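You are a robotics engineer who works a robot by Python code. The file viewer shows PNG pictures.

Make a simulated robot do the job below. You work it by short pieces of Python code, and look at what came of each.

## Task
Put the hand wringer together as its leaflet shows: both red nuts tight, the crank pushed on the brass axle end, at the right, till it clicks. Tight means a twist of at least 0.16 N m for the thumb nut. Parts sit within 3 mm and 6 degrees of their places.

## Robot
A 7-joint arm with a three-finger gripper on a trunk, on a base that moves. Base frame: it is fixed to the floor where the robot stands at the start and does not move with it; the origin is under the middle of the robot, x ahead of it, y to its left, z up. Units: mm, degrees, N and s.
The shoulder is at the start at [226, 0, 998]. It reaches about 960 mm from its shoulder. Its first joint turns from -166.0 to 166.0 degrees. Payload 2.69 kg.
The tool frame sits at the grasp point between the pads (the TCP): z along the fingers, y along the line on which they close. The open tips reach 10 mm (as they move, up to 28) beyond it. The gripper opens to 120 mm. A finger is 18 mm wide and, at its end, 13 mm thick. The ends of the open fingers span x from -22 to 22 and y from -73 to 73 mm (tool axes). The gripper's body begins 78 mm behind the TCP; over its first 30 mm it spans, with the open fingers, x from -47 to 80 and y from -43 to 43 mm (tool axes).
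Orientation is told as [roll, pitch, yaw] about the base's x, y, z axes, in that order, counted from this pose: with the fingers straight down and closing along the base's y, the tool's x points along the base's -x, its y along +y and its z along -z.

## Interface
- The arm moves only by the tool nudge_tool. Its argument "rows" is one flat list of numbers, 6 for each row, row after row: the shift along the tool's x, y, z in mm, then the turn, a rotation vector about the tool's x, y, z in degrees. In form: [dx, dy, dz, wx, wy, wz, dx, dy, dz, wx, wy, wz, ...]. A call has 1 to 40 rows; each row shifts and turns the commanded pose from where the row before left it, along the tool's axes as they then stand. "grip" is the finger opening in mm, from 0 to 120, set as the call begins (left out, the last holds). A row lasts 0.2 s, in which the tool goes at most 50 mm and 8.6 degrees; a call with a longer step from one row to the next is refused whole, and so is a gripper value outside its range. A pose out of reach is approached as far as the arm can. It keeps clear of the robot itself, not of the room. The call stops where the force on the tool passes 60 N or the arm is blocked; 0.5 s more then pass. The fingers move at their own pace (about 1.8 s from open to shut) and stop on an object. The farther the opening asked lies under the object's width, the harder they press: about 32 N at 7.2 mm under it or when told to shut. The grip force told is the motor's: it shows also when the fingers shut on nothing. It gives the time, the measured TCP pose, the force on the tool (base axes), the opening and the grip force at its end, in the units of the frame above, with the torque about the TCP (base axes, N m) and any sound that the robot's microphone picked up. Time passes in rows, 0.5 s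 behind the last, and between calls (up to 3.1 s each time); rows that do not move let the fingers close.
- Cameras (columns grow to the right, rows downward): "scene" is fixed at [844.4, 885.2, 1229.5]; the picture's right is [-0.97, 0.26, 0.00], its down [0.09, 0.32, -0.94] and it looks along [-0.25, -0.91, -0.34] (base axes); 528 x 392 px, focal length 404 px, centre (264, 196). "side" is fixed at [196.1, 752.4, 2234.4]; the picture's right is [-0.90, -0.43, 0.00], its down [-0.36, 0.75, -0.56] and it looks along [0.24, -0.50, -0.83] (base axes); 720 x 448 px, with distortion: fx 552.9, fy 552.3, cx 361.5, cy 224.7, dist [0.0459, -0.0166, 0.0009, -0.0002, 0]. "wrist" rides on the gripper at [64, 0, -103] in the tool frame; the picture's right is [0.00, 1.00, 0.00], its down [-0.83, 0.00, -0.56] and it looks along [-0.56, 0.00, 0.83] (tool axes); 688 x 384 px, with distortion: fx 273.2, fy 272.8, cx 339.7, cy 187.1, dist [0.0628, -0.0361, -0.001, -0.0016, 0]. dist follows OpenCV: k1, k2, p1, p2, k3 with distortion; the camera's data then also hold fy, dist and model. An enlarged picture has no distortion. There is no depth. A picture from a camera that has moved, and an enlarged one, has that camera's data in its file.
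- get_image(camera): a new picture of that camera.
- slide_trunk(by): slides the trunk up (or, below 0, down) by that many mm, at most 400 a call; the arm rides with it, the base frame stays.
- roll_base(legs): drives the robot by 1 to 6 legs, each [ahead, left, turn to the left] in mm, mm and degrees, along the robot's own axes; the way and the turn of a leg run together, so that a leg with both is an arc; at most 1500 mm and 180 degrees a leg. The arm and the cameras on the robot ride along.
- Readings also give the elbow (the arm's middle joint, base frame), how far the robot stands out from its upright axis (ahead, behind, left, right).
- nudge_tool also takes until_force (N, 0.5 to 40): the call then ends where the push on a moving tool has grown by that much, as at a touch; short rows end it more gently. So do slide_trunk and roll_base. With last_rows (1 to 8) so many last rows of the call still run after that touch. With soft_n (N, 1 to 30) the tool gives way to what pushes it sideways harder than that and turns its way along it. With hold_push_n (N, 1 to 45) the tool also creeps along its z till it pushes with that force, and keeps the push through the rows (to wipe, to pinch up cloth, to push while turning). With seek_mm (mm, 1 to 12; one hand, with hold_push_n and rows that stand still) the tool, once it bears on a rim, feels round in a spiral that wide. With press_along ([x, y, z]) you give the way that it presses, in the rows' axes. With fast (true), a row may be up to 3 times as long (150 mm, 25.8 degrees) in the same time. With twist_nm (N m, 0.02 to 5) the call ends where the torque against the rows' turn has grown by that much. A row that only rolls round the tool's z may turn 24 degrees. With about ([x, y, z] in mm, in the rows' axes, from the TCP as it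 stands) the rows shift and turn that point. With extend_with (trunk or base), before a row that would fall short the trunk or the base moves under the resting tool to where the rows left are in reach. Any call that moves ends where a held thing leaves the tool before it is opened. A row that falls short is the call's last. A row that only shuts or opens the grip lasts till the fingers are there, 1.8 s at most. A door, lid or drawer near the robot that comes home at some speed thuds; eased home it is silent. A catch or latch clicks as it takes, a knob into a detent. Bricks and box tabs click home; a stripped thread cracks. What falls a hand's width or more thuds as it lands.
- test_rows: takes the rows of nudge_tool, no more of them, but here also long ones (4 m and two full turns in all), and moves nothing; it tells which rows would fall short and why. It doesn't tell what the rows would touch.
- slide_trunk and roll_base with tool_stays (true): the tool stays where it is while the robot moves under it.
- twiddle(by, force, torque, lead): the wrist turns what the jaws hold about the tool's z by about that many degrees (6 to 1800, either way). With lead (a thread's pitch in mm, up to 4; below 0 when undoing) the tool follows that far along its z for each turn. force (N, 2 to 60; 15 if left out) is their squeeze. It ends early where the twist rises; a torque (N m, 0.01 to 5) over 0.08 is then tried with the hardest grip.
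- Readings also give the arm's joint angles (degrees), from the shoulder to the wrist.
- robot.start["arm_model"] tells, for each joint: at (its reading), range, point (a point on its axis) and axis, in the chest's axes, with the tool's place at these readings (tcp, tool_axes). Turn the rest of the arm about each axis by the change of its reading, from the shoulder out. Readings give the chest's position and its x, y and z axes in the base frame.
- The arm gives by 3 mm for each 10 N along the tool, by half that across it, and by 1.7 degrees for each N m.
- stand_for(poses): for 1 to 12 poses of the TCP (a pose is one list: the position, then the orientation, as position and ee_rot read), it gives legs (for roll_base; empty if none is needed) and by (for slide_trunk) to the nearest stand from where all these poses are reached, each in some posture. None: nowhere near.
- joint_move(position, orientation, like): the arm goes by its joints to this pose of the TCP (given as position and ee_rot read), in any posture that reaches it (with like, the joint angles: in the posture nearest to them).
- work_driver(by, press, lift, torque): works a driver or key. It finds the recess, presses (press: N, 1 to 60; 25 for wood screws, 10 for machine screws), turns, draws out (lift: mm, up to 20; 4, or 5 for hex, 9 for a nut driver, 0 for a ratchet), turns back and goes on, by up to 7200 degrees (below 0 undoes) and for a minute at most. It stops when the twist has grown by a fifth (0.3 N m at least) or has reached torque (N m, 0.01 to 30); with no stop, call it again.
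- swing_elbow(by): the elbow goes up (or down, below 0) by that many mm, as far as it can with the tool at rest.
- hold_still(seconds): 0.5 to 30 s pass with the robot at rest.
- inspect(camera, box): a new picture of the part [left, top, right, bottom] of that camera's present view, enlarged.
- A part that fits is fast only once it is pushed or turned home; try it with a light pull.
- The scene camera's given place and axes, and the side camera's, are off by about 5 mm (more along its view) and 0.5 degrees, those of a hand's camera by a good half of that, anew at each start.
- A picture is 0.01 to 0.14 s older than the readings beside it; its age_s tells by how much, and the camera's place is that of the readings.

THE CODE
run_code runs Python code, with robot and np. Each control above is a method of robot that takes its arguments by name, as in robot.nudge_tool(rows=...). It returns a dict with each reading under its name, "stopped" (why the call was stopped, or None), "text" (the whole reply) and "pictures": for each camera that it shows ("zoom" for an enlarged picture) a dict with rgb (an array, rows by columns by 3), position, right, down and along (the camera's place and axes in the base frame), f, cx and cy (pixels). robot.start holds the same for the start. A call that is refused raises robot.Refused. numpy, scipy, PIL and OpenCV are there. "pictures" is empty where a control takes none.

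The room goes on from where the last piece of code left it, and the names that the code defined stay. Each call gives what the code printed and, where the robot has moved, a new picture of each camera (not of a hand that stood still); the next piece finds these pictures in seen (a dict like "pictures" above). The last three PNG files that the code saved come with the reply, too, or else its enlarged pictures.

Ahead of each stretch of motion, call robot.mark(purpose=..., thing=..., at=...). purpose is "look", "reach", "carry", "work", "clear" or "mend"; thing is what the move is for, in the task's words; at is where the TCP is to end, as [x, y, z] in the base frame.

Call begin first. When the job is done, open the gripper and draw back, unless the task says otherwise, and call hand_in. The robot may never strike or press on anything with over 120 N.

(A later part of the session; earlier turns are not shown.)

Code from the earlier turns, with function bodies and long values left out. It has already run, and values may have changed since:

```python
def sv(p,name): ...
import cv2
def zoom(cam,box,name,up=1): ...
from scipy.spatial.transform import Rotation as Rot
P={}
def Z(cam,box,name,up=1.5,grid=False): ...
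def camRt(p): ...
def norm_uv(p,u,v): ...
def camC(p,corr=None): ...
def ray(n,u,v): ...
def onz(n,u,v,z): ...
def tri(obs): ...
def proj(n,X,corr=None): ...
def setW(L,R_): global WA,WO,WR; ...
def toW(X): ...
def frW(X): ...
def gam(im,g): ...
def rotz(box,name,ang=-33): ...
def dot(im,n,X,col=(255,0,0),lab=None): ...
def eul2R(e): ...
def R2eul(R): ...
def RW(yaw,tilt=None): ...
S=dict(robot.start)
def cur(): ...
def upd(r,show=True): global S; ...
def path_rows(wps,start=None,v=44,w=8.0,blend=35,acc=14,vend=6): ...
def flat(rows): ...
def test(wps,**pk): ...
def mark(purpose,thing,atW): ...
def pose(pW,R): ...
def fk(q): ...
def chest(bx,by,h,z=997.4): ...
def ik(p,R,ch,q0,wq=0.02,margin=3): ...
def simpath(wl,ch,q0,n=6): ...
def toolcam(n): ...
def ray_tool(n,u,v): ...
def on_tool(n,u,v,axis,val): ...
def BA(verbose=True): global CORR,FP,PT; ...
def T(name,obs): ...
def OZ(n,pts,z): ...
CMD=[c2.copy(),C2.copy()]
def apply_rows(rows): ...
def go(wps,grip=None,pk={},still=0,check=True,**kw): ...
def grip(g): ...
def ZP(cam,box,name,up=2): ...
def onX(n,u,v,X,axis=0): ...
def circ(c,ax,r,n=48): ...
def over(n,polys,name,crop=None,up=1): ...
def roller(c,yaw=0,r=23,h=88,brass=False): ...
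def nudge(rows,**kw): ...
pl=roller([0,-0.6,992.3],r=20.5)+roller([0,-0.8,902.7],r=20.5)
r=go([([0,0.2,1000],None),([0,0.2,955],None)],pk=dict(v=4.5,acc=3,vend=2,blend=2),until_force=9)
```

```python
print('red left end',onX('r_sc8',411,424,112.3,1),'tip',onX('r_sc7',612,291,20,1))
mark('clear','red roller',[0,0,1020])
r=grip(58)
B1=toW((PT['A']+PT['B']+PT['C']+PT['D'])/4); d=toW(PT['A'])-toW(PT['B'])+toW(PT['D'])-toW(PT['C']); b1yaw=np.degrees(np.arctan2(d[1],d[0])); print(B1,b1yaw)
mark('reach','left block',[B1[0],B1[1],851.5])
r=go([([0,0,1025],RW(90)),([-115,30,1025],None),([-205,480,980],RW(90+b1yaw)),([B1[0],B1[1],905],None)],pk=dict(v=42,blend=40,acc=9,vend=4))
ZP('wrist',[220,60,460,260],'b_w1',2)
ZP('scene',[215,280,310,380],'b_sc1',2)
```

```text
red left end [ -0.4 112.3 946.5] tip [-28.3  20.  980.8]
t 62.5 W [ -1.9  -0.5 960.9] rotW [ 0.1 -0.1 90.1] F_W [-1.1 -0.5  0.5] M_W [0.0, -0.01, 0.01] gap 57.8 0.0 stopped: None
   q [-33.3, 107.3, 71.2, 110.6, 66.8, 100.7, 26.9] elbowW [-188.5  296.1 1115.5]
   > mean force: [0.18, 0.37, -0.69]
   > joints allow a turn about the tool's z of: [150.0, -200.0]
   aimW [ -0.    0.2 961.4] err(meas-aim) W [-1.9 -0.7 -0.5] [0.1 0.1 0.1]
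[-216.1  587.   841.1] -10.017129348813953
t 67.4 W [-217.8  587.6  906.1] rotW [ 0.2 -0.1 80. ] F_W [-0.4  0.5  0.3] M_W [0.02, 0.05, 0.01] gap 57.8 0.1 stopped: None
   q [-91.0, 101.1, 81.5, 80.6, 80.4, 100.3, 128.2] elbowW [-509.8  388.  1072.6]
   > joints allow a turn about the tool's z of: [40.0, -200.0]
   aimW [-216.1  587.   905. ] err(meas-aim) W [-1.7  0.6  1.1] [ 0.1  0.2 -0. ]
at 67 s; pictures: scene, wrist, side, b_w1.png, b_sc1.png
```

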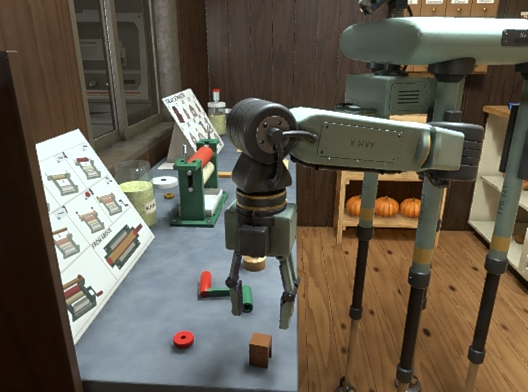

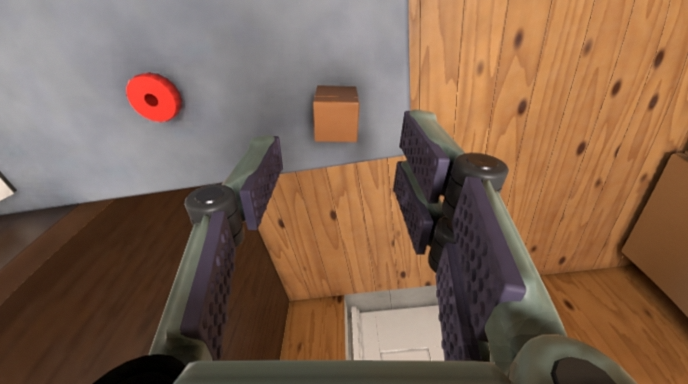

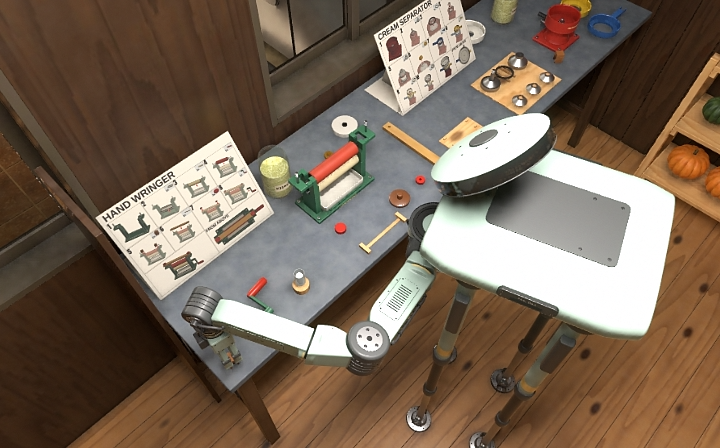

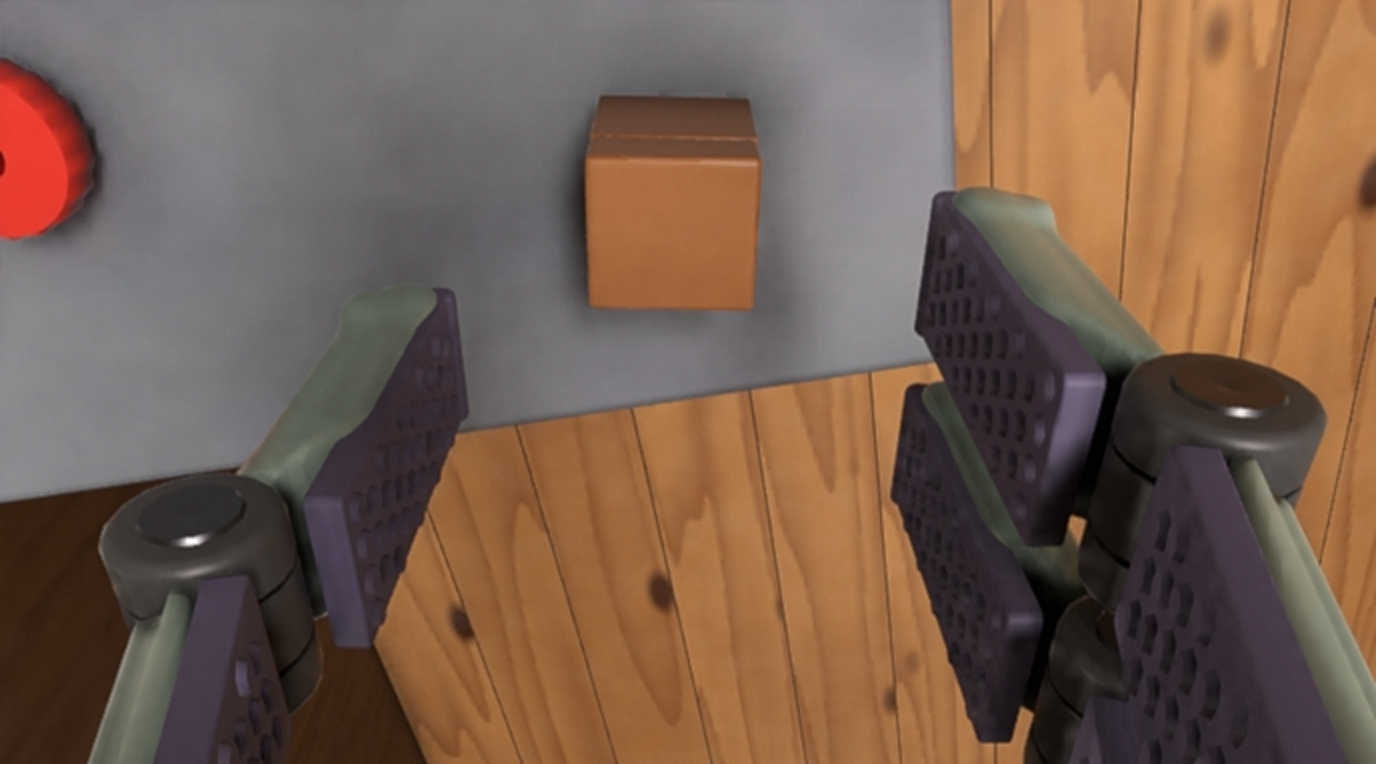

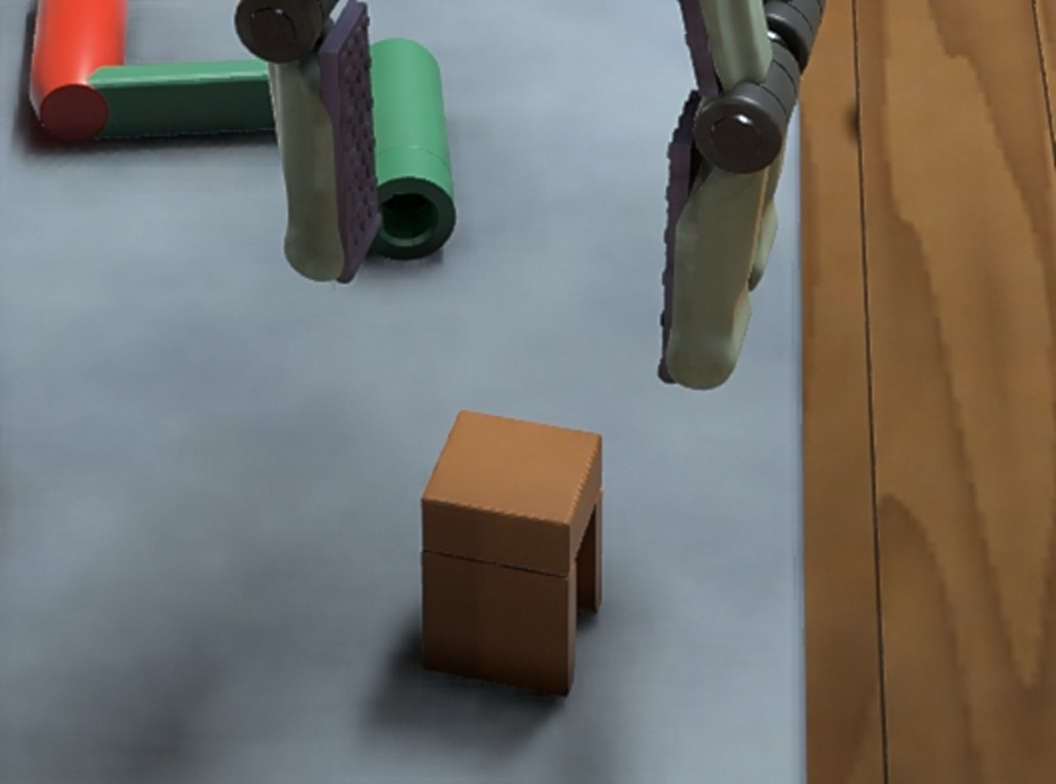

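```python
o=OZ('b_w1',[(586,155),(761,159),(753,309),(590,307)],841.1); c=o.mean(0); d=o[0]-o[1]+o[3]-o[2]; print(c,np.degrees(np.arctan2(d[1],d[0])))
tgt=(c+B1)/2
r=go([([tgt[0]+0.8,tgt[1]-0.3,850],RW(80))],grip=44,pk=dict(v=16,acc=6,vend=3))
if r and not r['stopped'] and abs(r['force'][2])<3:
    r=grip(18)
    ZP('wrist',[220,60,460,260],'b_w2',2)
    ZP('scene',[215,290,310,380],'b_sc2',2)
```

```text
[[-204.3, 571.4], [-231.0, 576.5], [-226.6, 601.4], [-199.5, 596.4]]
[-215.4  586.4  841.1] -10.568769620738149
t 68.9 W [-217.1  586.2  851.8] rotW [ 0.3 -0.1 80. ] F_W [-0.1  0.3 -0.1] M_W [0.0, 0.0, 0.0] gap 44.0 0.1 stopped: None
   q [-92.0, 97.1, 84.8, 83.8, 83.7, 96.1, 126.9] elbowW [-521.2  396.1 1045.2]
   > joints allow a turn about the tool's z of: [40.0, -300.0]
   aimW [-214.9  586.4  850. ] err(meas-aim) W [-2.2 -0.2  1.8] [ 0.2  0.3 -0. ]
t 69.9 W [-216.   586.1  852.4] rotW [ 0.2 -0.1 80. ] F_W [ 0.6  0.2 -0.4] M_W [0.0, -0.04, -0.03] gap 28.0 31.3 stopped: None
   q [-91.9, 97.1, 84.8, 83.8, 83.7, 96.1, 126.9] elbowW [-520.5  390.3 1045. ]
   > mean force: [0.34, 0.0, -0.03]
   > joints allow a turn about the tool's z of: [40.0, -300.0]
   aimW [-214.9  586.4  850. ] err(meas-aim) W [-1.1 -0.3  2.4] [ 0.1  0.2 -0. ]
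at 70 s; pictures: scene, wrist, side, b_w2.png, b_sc2.png
```

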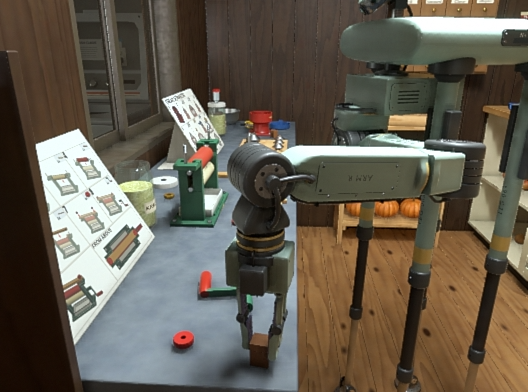

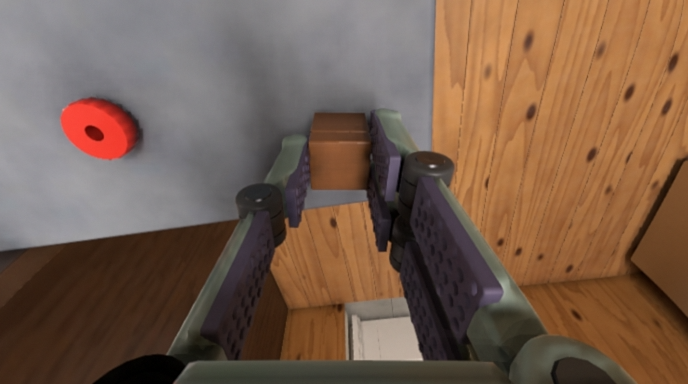

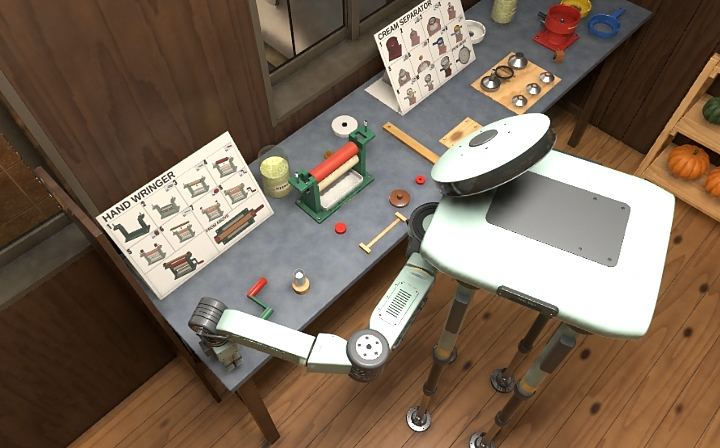

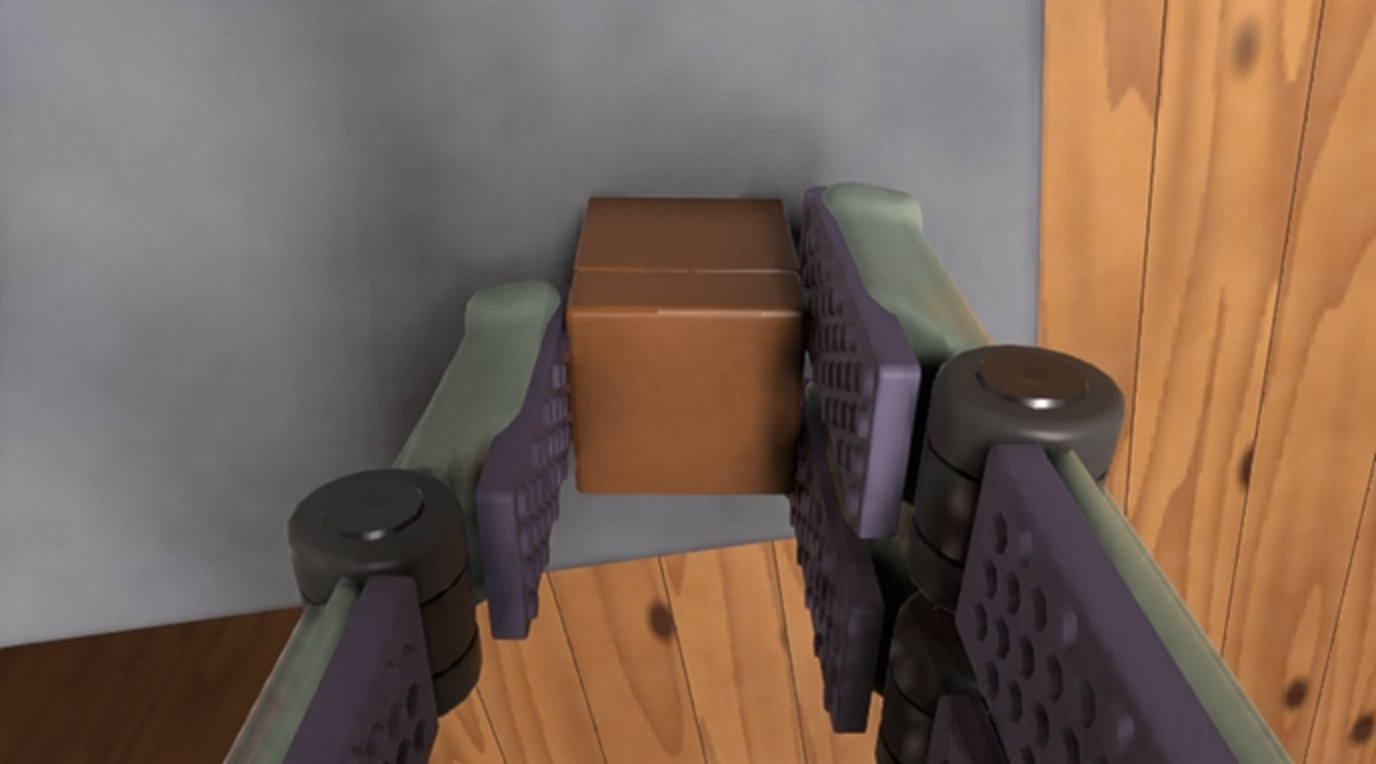

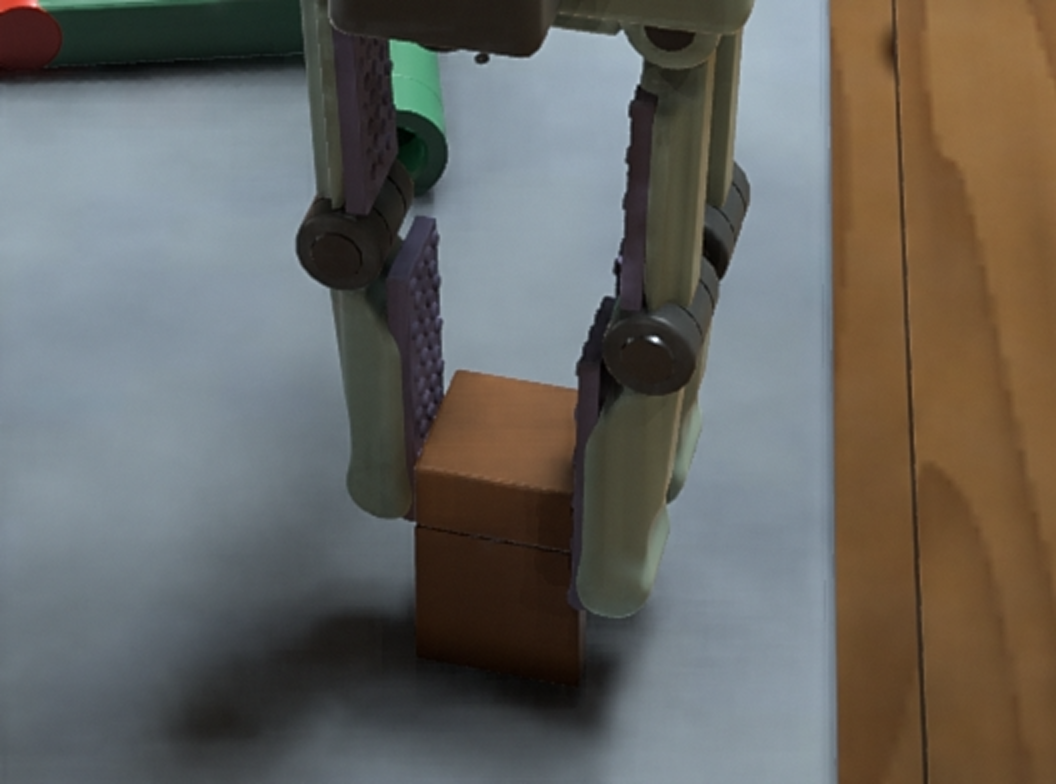

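```python
print([on_tool('b_w2',u,v,2,11.3) for u,v in [(568,308),(803,312),(577,492),(795,493)]])
def same(n1,n2,box):
    a=cv2.cvtColor(P[n1]['rgb'],cv2.COLOR_RGB2GRAY).astype(np.float32); b=cv2.cvtColor(P[n2]['rgb'],cv2.COLOR_RGB2GRAY).astype(np.float32)
    f=lambda x: cv2.GaussianBlur(np.abs(cv2.Sobel(cv2.GaussianBlur(x,(0,0),1.5),cv2.CV_32F,0,1)),(0,0),1)
    x0,y0,x1,y1=box; m=cv2.matchTemplate(f(b)[y0-25:y1+25,x0-5:x1+5],f(a)[y0:y1,x0:x1],cv2.TM_CCOEFF_NORMED); j,i=np.unravel_index(m.argmax(),m.shape); return j-25,float(m.max())
mark('carry','left block',[0,101.7,1003])
r=go([([-213,583,880],None)],pk=dict(v=12,acc=5,vend=5))
ZP('wrist',[220,60,460,260],'b_w3',2); s=same('b_w2','b_w3',(600,180,780,510)); print(s)
if abs(s[0])<=3 and not r['stopped']:
    r=go([([-170,480,1000],RW(83)),([-100,101.7,1044],RW(90)),([0,101.7,1044],None),([0,101.7,1034],None)],pk=dict(v=36,blend=45,acc=7,vend=3))
    ZP('wrist',[220,60,460,260],'b_w4',2)
    ZP('scene',[160,125,220,185],'b_sc4',2)
    ZP('side',[280,140,340,200],'b_sd4',1.5)
```

```text
[array([ 12.5, -13.6,  11.3]), array([12.2, 12.8, 11.3]), array([-12.5, -13.8,  11.3]), array([-12.5,  13.6,  11.3])]
t 71.2 W [-214.1  582.8  881.4] rotW [ 0.2 -0.1 80. ] F_W [ 0.3 -0.3 -0.9] M_W [-0.02, 0.0, 0.0] gap 28.0 31.1 stopped: None
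   q [-91.7, 99.3, 82.9, 83.2, 81.7, 98.2, 126.7] elbowW [-517.9  395.  1062.7]
   > joints allow a turn about the tool's z of: [40.0, -240.0]
   aimW [-213.  583.  880.] err(meas-aim) W [-1.1 -0.2  1.4] [ 0.1  0.2 -0. ]
(np.int64(0), 0.9304800033569336)
t 76.3 W [   0.3  102.4 1033.8] rotW [ 0.   0.1 90.1] F_W [ 0.3 -0.1 -2.4] M_W [-0.01, 0.02, -0.01] gap 28.0 31.1 stopped: None
   q [-47.4, 116.6, 68.3, 102.8, 58.4, 102.9, 45.1] elbowW [-265.2  327.3 1170.3]
   > joints allow a turn about the tool's z of: [130.0, -220.0]
   aimW [  -0.   101.7 1034. ] err(meas-aim) W [ 0.3  0.7 -0.2] [-0.1 -0.   0.1]
at 76 s; pictures: scene, wrist, side, b_w4.png, b_sc4.png, b_sd4.png
```

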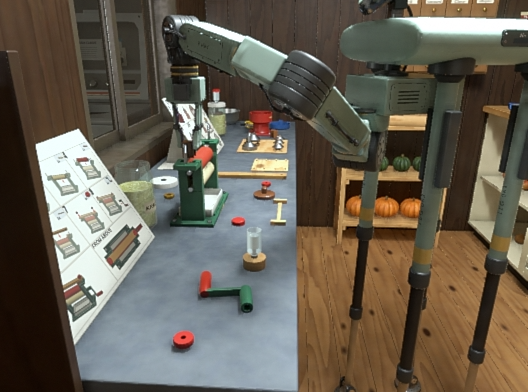

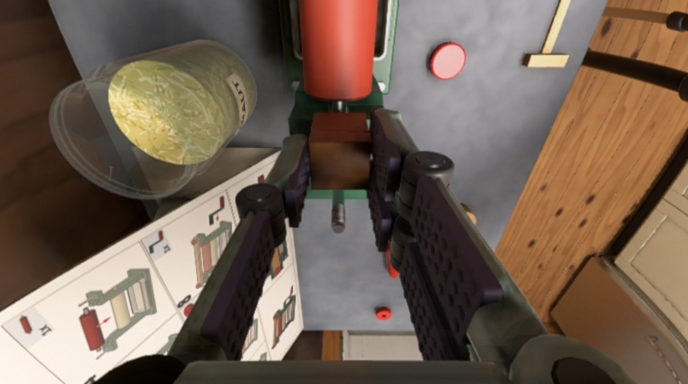

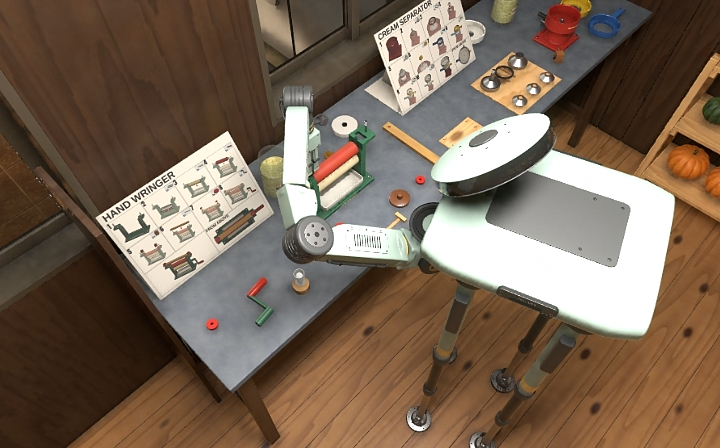

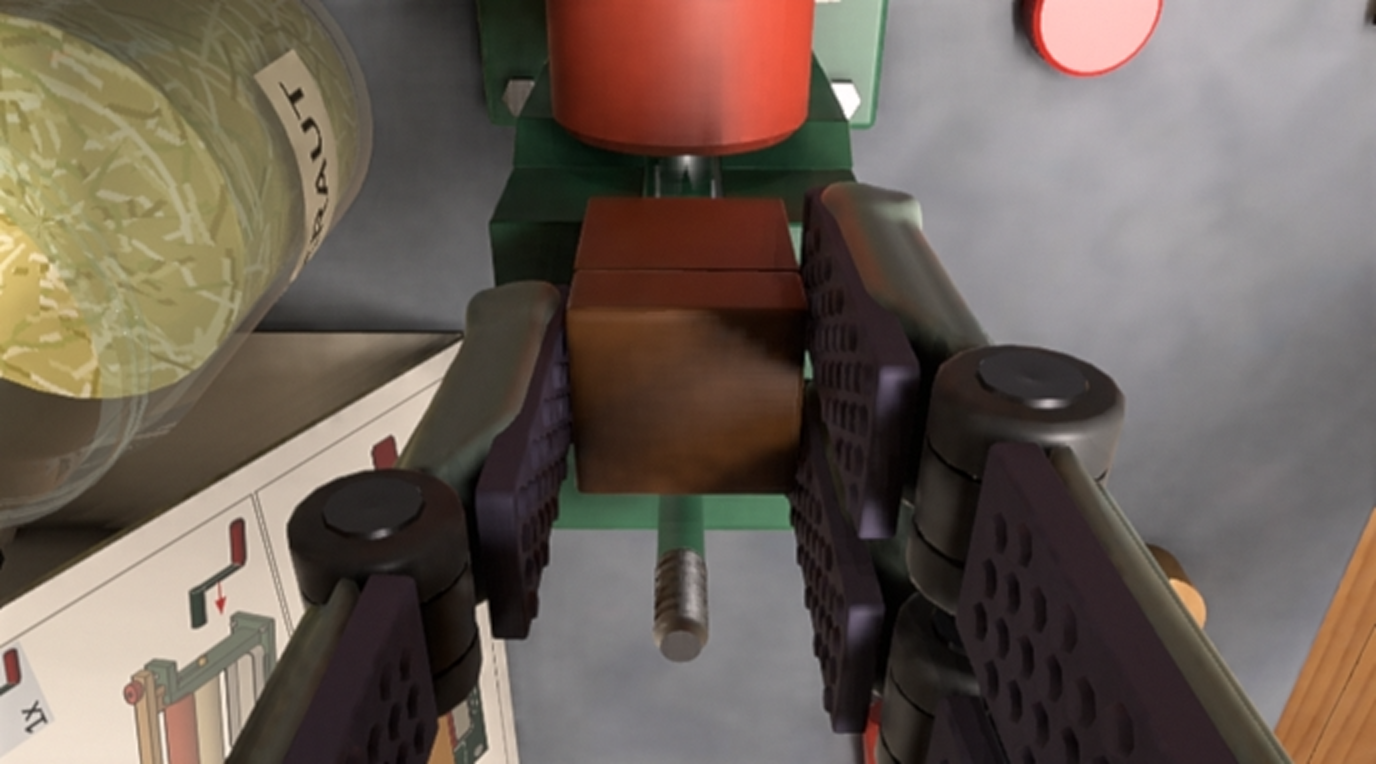

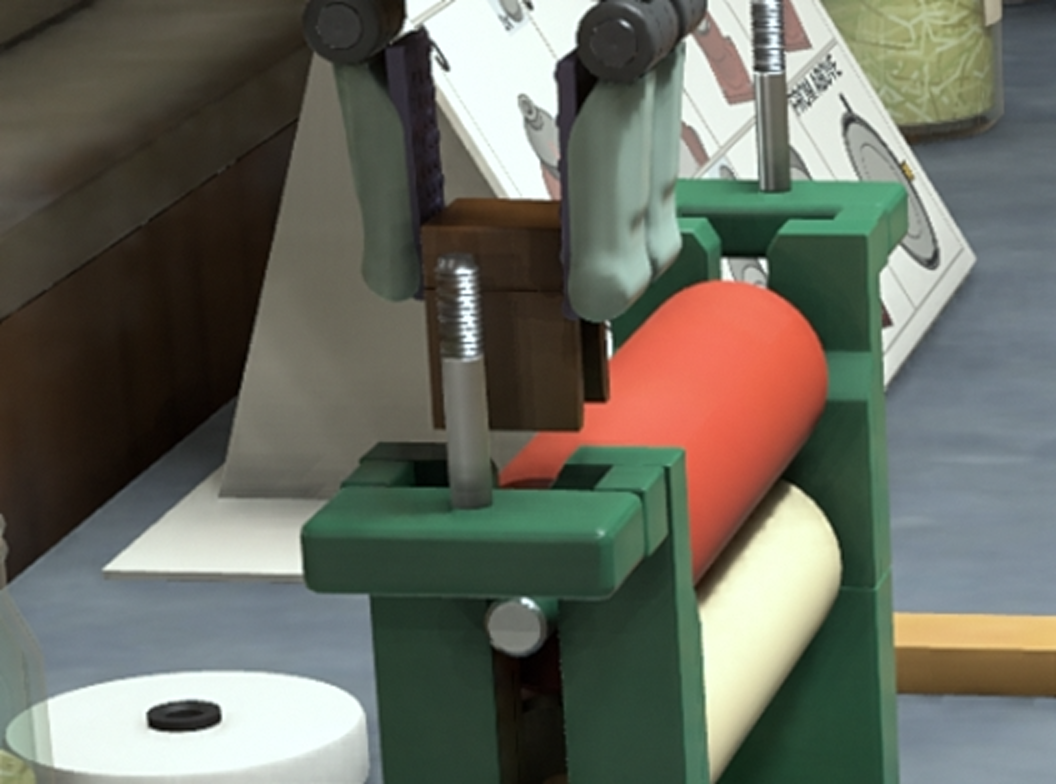

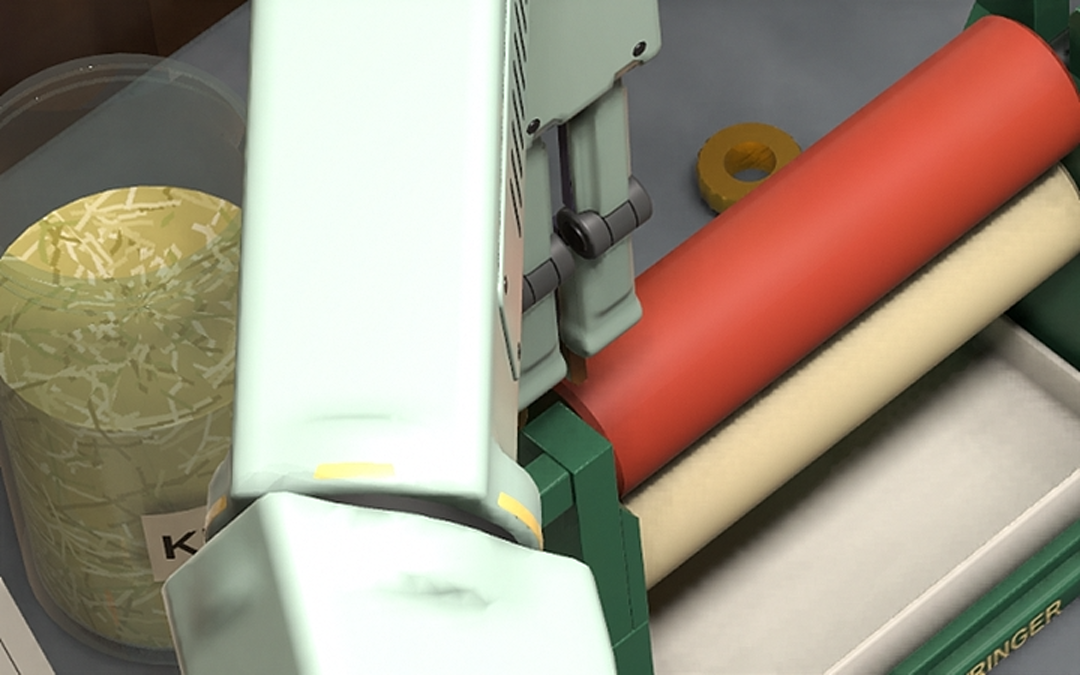

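```python
print('stud top'); OZ('b_w4',[(680,644)],1023.9)
print('post top inner edge'); OZ('b_w4',[(491,222),(798,225)],977.8)
print('post shoulder'); OZ('b_w4',[(513,169),(852,171),(644,170),(720,170)],951)
print('block bottom inner'); OZ('b_w4',[(589,198),(782,199)],984.3)
print('block top'); OZ('b_w4',[(568,308),(803,312),(577,492),(795,493)],1022.5)
print('scene: block bottom outer',onX('b_sc4',434,427,114.7,1),onX('b_sc4',580,431,114.7,1))
T('inner cheek front bottom',[('b_w4',782,199),('b_sc4',609,400),('b_sd4',588,378)])
T('post inner front top',[('b_sc4',683,450),('b_sd4',609,444)])
T('post outer front top',[('b_sc4',668,466),('b_sd4',572,474)])
```

```text
stud top
[[0.7, 139.0]]
post top inner edge
[[29.8, 95.3], [-16.9, 95.4]]
post shoulder
[[30.0, 95.6], [-28.8, 95.4], [7.3, 95.5], [-5.9, 95.4]]
block bottom inner
[[14.2, 89.3], [-13.6, 89.2]]
block top
[[13.9, 89.1], [-12.9, 89.4], [14.0, 114.4], [-13.7, 114.4]]
scene: block bottom outer [ 13.4 114.7 985.7] [-14.4 114.7 985.5]
inner cheek front bottom W [-13.7  88.6 985.1] [0.3, 0.2, 0.3]
post inner front top W [-29.   95.5 977.4] [0.4, 0.4]
post outer front top W [-29.3 108.9 977.6] [0.2, 0.2]
at 76 s; pictures: none, as the robot has not moved
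```

```python
r=go([([0.3,101.9,1030],None),([0.3,101.9,998],None)],pk=dict(v=3.5,acc=2,vend=2,blend=2),until_force=6)
ZP('scene',[160,125,220,185],'b_sc5',2)
ZP('wrist',[220,60,460,260],'b_w5',2)
```

```text
t 79.2 W [  -0.   102.  1003.3] rotW [-0.2  0.2 90. ] F_W [ 2.9 -0.3 -0.6] M_W [0.04, -0.07, 0.03] gap 28.0 31.4 stopped: stopped in row 12: the force on the tool changed by as much as was asked; the commanded pose now lies on the row's line, as far along as the tool got
   q [-48.1, 114.4, 70.2, 106.4, 60.6, 100.1, 44.0] elbowW [-267.   332.9 1157.1]
   > joints allow a turn about the tool's z of: [130.0, -220.0]
   > stopped in row 12: the force on the tool changed by as much as was asked; the commanded pose now lies on the row's line, as far along as the tool got
   aimW [   0.3  101.9 1003.3] err(meas-aim) W [-0.3  0.1  0. ] [-0.2 -0.2 -0. ]
at 79 s; pictures: scene, wrist, side, b_sc5.png, b_w5.png
```

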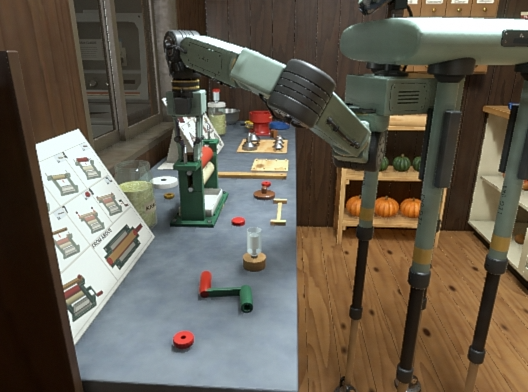

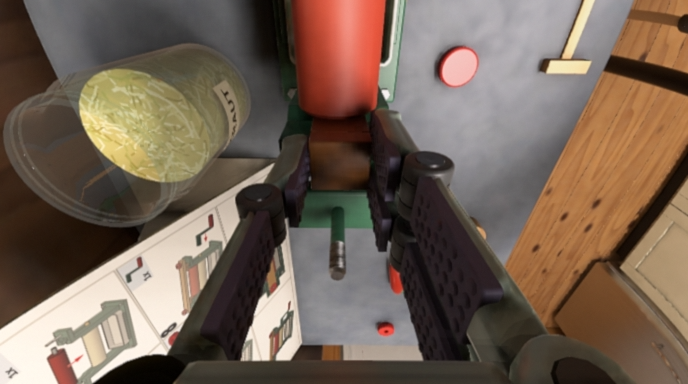

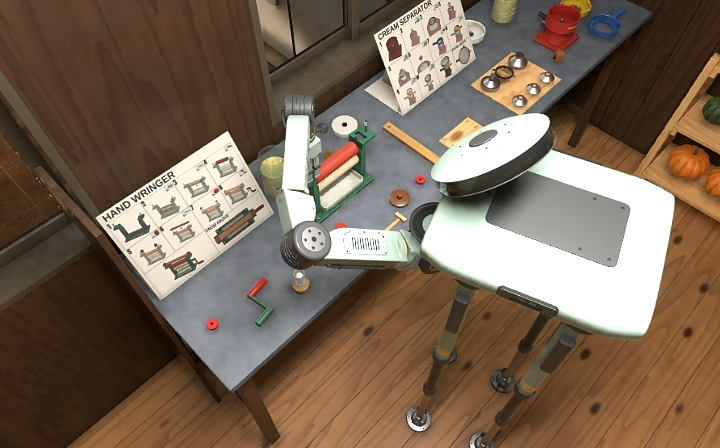

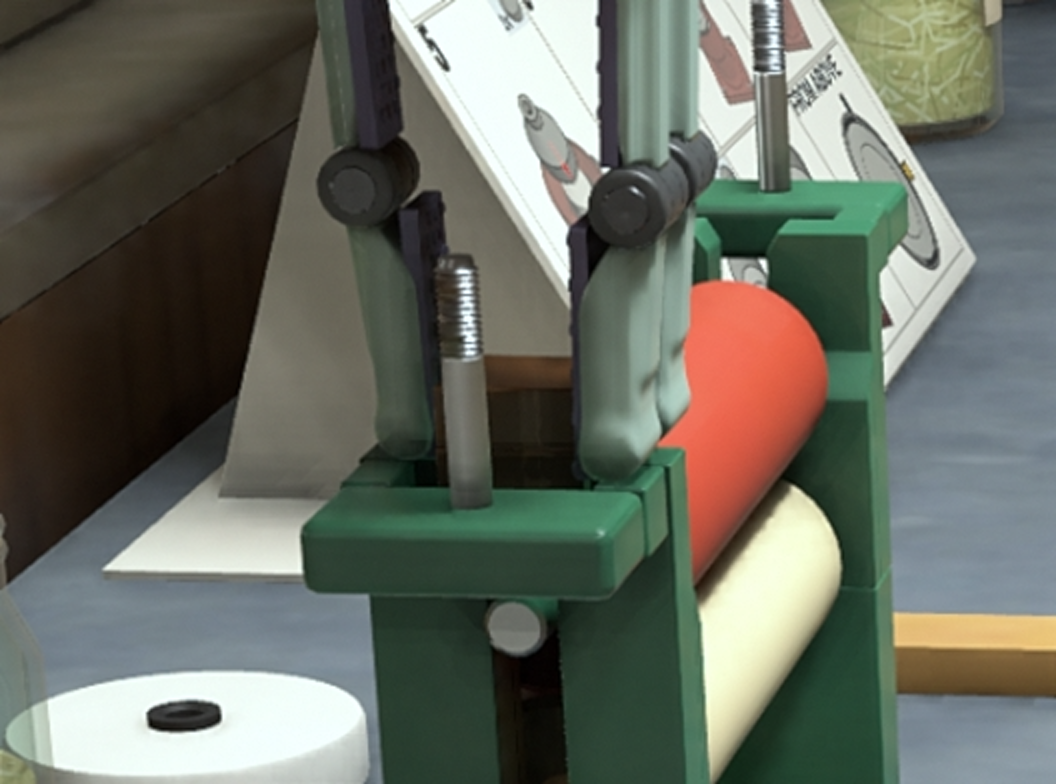

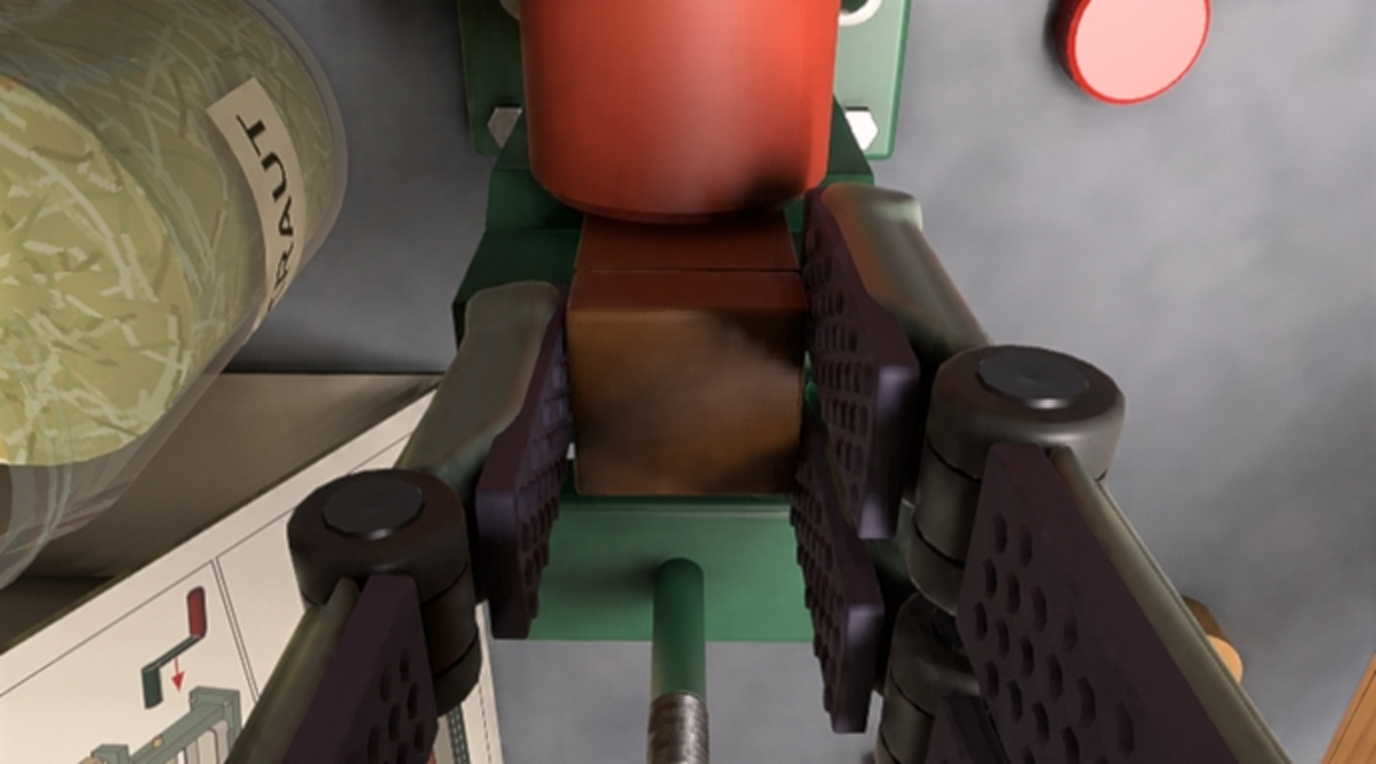

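```python
o=OZ('b2_side',[(485,343),(582,342),(601,400),(503,403)],841.1); B2=o.mean(0); d=o[0]-o[1]+o[3]-o[2]; b2yaw=np.degrees(np.arctan2(d[1],d[0])); print(B2,b2yaw)
ZP('side',[520,0,610,70],'s_sd',1.5)
ZP('scene',[235,100,295,150],'s_sc',2)
```

```text
[[-138.0, -1039.4], [-157.3, -1059.1], [-174.9, -1041.7], [-156.0, -1021.2]]
[ -156.6 -1040.4   841.1] 46.40234264894978
at 79 s; pictures: s_sd.png, s_sc.png
```

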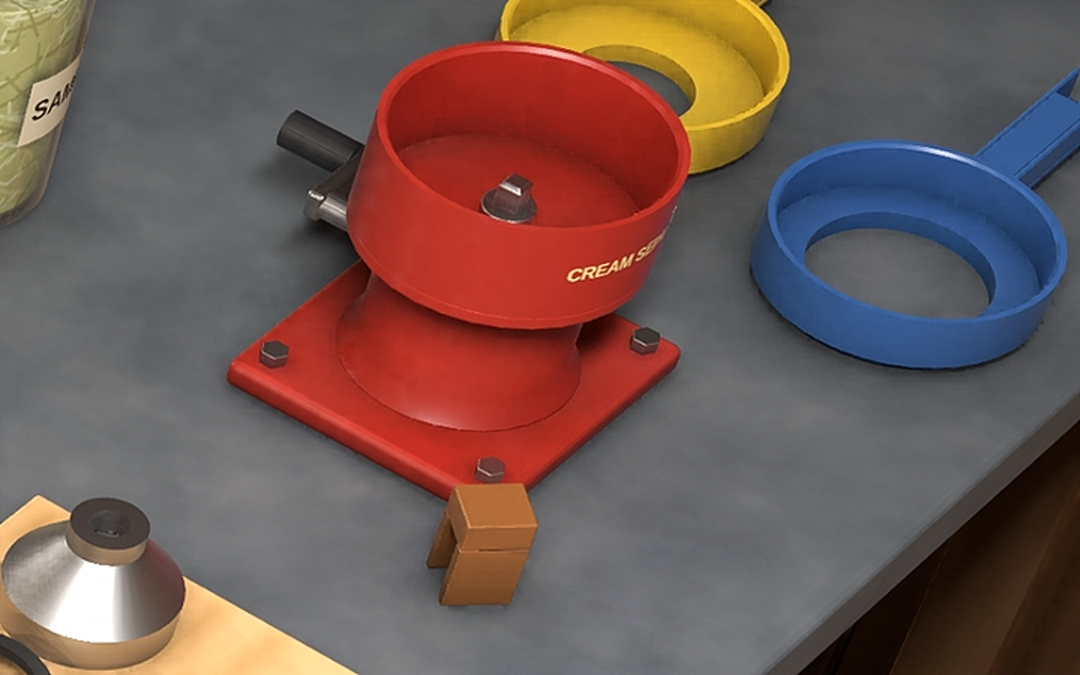

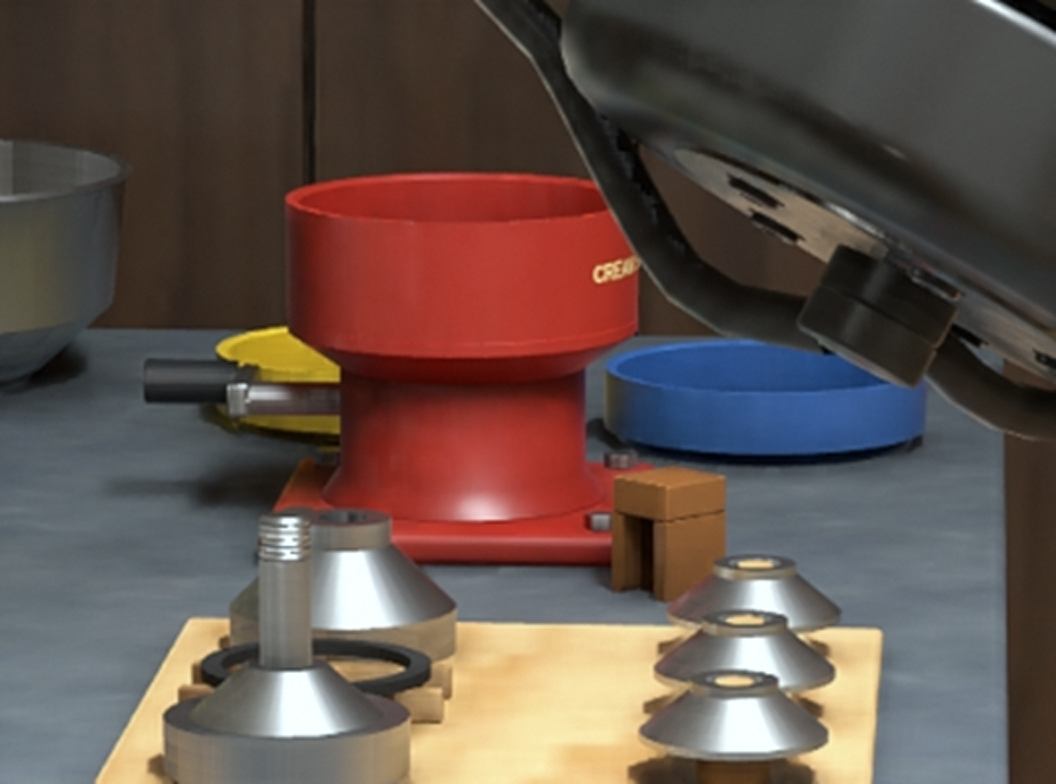

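```python
bc=T('bowl top centre',[('s_sd',533,134),('s_sc',463,198)]); print('radius',np.linalg.norm(OZ('s_sd',[(377,110)],bc[2])[0]-bc),'dist',np.linalg.norm((bc-B2)[:2]))
print(S['robot x, y, heading'],S['chest position'],S['trunk travel left (down, up)'])
bx,by,bh=S['robot x, y, heading']; dv=WR@np.array([0,-500,0.])
for yaw in (90+b2yaw,b2yaw-90):
    print('yaw',yaw)
    wl=[('start',[0,-398,1070],RW(90)),('via',[-140,-900,1010],RW(yaw)),('hover',[B2[0],B2[1],905],RW(yaw)),('grip',[B2[0],B2[1],851],RW(yaw)),('up',[B2[0]-10,B2[1]+30,1000],RW(yaw)),('back',[-100,-602,1045],RW(90))]
    simpath(wl,chest(bx+dv[0],by+dv[1],bh),S['joint angles'])
```

```text
bowl top centre W [  -78.9 -1144.2   917.7] [0.1, 0.1]
[[-26.0, -1113.7]]
radius 61.10985708837259 dist 129.6593385111853
[126.6, -14.0, -0.2] [248.0, -14.5, 998.3] [-575.0, 38.0]
yaw 136.40234264894977
start [-47.1 119.1  65.6  98.9  56.  106.3  45.9] err 0.0 elbow [-264.4 -182.3 1185.3] minz 1162
via [ 30.2 120.8  85.6  83.7  59.7  97.  -54.2] err 0.0 elbow [-122.  -544.  1183.9] minz 1184
hover [ 55.2 109.2  98.4  59.4  69.3  92.8 -50.9] err 0.0 elbow [-161.7 -680.  1110.6] minz 1111
grip [ 54.1 105.5 100.5  62.9  71.5  88.  -52.5] err 0.0 elbow [-151.6 -678.7 1087.4] minz 1087
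up [ 52.5 116.9  93.7  60.3  64.7 100.  -51.4] err 0.0 elbow [-167.6 -657.1 1158. ] minz 1100
back [-17.1 108.   54.9 114.   57.1 112.   -0.1] err 0.0 elbow [-129.3 -275.4 1127.7] minz 1128
yaw -43.59765735105022
start [-47.1 119.1  65.6  98.9  56.  106.3  45.9] err 0.0 elbow [-264.4 -182.3 1185.3] minz 1162
via [ 31.6 112.4  76.8  83.7  68.4 104.6 122. ] err 0.0 elbow [-103.  -555.3 1142. ] minz 1142
hover [ 54.8 103.9  89.   59.4  78.5  97.9 127.7] err 0.0 elbow [-154.2 -683.  1084.2] minz 1084
grip [ 53.5  99.9  91.1  63.   80.7  93.5 126.1] err 0.0 elbow [-144.5 -679.9 1058.6] minz 1059
up [ 52.5 111.3  84.2  60.4  73.8 105.2 126.6] err 0.0 elbow [-158.  -663.9 1131.6] minz 1071
back [-26.  121.   61.2 114.   49.6  99.7   9.4] err 0.0 elbow [-184.1 -260.1 1197.3] minz 1148
at 79 s; pictures: none, as the robot has not moved
```

```python
mark('clear','left block',[0,102,1075])
r=grip(46)
r=go([([0,101.9,1075],None)],pk=dict(v=26,acc=9,vend=8))
ZP('scene',[160,125,220,185],'b_sc6',2)
def roll(dW,turn=0):
    bx,by,bh=S['robot x, y, heading']; Rb=Rot.from_euler('z',bh,degrees=True).as_matrix(); d=Rb.T@WR@np.r_[dW,0]
    p0,Rm0=cur(); rel=(Rm0.T@(CMD[0]-p0),Rm0.T@CMD[1])
    r=upd(robot.roll_base(legs=[[round(float(d[0]),1),round(float(d[1]),1),turn]]))
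    p,R=cur(); CMD[0],CMD[1]=p+R@rel[0],R@rel[1]
    print('   base',S['robot x, y, heading'],toW(np.r_[S['robot x, y, heading'][:2],0])); return r
mark('reach','right block',[B2[0],B2[1],851])
r=roll([0,-500])
if not r['stopped']:
    r=go([([-130,-850,1030],RW(90+b2yaw)),([B2[0],B2[1],965],None),([B2[0],B2[1],905],None)],pk=dict(v=42,blend=45,acc=9,vend=4))
    ZP('wrist',[220,60,460,260],'b2_w1',2)
```

```text
t 79.8 W [  -0.7  101.  1003.4] rotW [-0.2 -0.3 90. ] F_W [ 0.4 -0.8  0. ] M_W [-0.01, -0.0, -0.04] gap 45.4 0.2 stopped: None
   q [-48.0, 114.6, 70.3, 106.6, 60.7, 100.2, 43.8] elbowW [-265.9  331.6 1158.3]
   > mean force: [0.87, -0.05, -0.42]
   > joints allow a turn about the tool's z of: [130.0, -220.0]
   aimW [   0.3  101.9 1003.3] err(meas-aim) W [-1.  -0.9  0.1] [ 0.3 -0.2 -0. ]
t 81.2 W [  -1.1  102.  1074.4] rotW [-0.1 -0.3 90. ] F_W [-0.2  0.2 -0.4] M_W [0.02, -0.02, 0.0] gap 45.4 0.0 stopped: None
   q [-46.3, 119.4, 65.7, 97.9, 56.4, 106.9, 46.2] elbowW [-264.3  315.6 1189.4]
   > joints allow a turn about the tool's z of: [130.0, -220.0]
   aimW [  -0.   101.9 1075. ] err(meas-aim) W [-1.1  0.1 -0.6] [ 0.3 -0.1 -0. ]
t 85.5 W [   3.6 -399.9 1073.7] rotW [-0.1 -0.3 90. ] F_W [-0.2 -0.2 -0.3] M_W [-0.02, -0.01, 0.01] gap 45.4 0.1 stopped: None
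   q [-46.3, 119.4, 65.7, 97.9, 56.4, 106.9, 46.2] elbowW [-260.3 -188.6 1184.5]
   base [-40.4, -490.2, -0.1] [-632. -530.    0.]
t 90.1 W [ -158.3 -1040.4   901. ] rotW [ -0.3  -0.1 136.5] F_W [-0.3 -0.   0.1] M_W [0.01, 0.0, 0.05] gap 45.4 0.1 stopped: None
   q [54.4, 106.5, 93.9, 60.9, 73.9, 94.9, -52.6] elbowW [-153.9 -680.3 1096.6]
   > joints allow a turn about the tool's z of: [220.0, -120.0]
   aimW [ -156.6 -1040.4   905. ] err(meas-aim) W [-1.7 -0.1 -4. ] [ 0.3 -0.1  0.1]
at 90 s; pictures: scene, wrist, side, b_sc6.png, b2_w1.png
```

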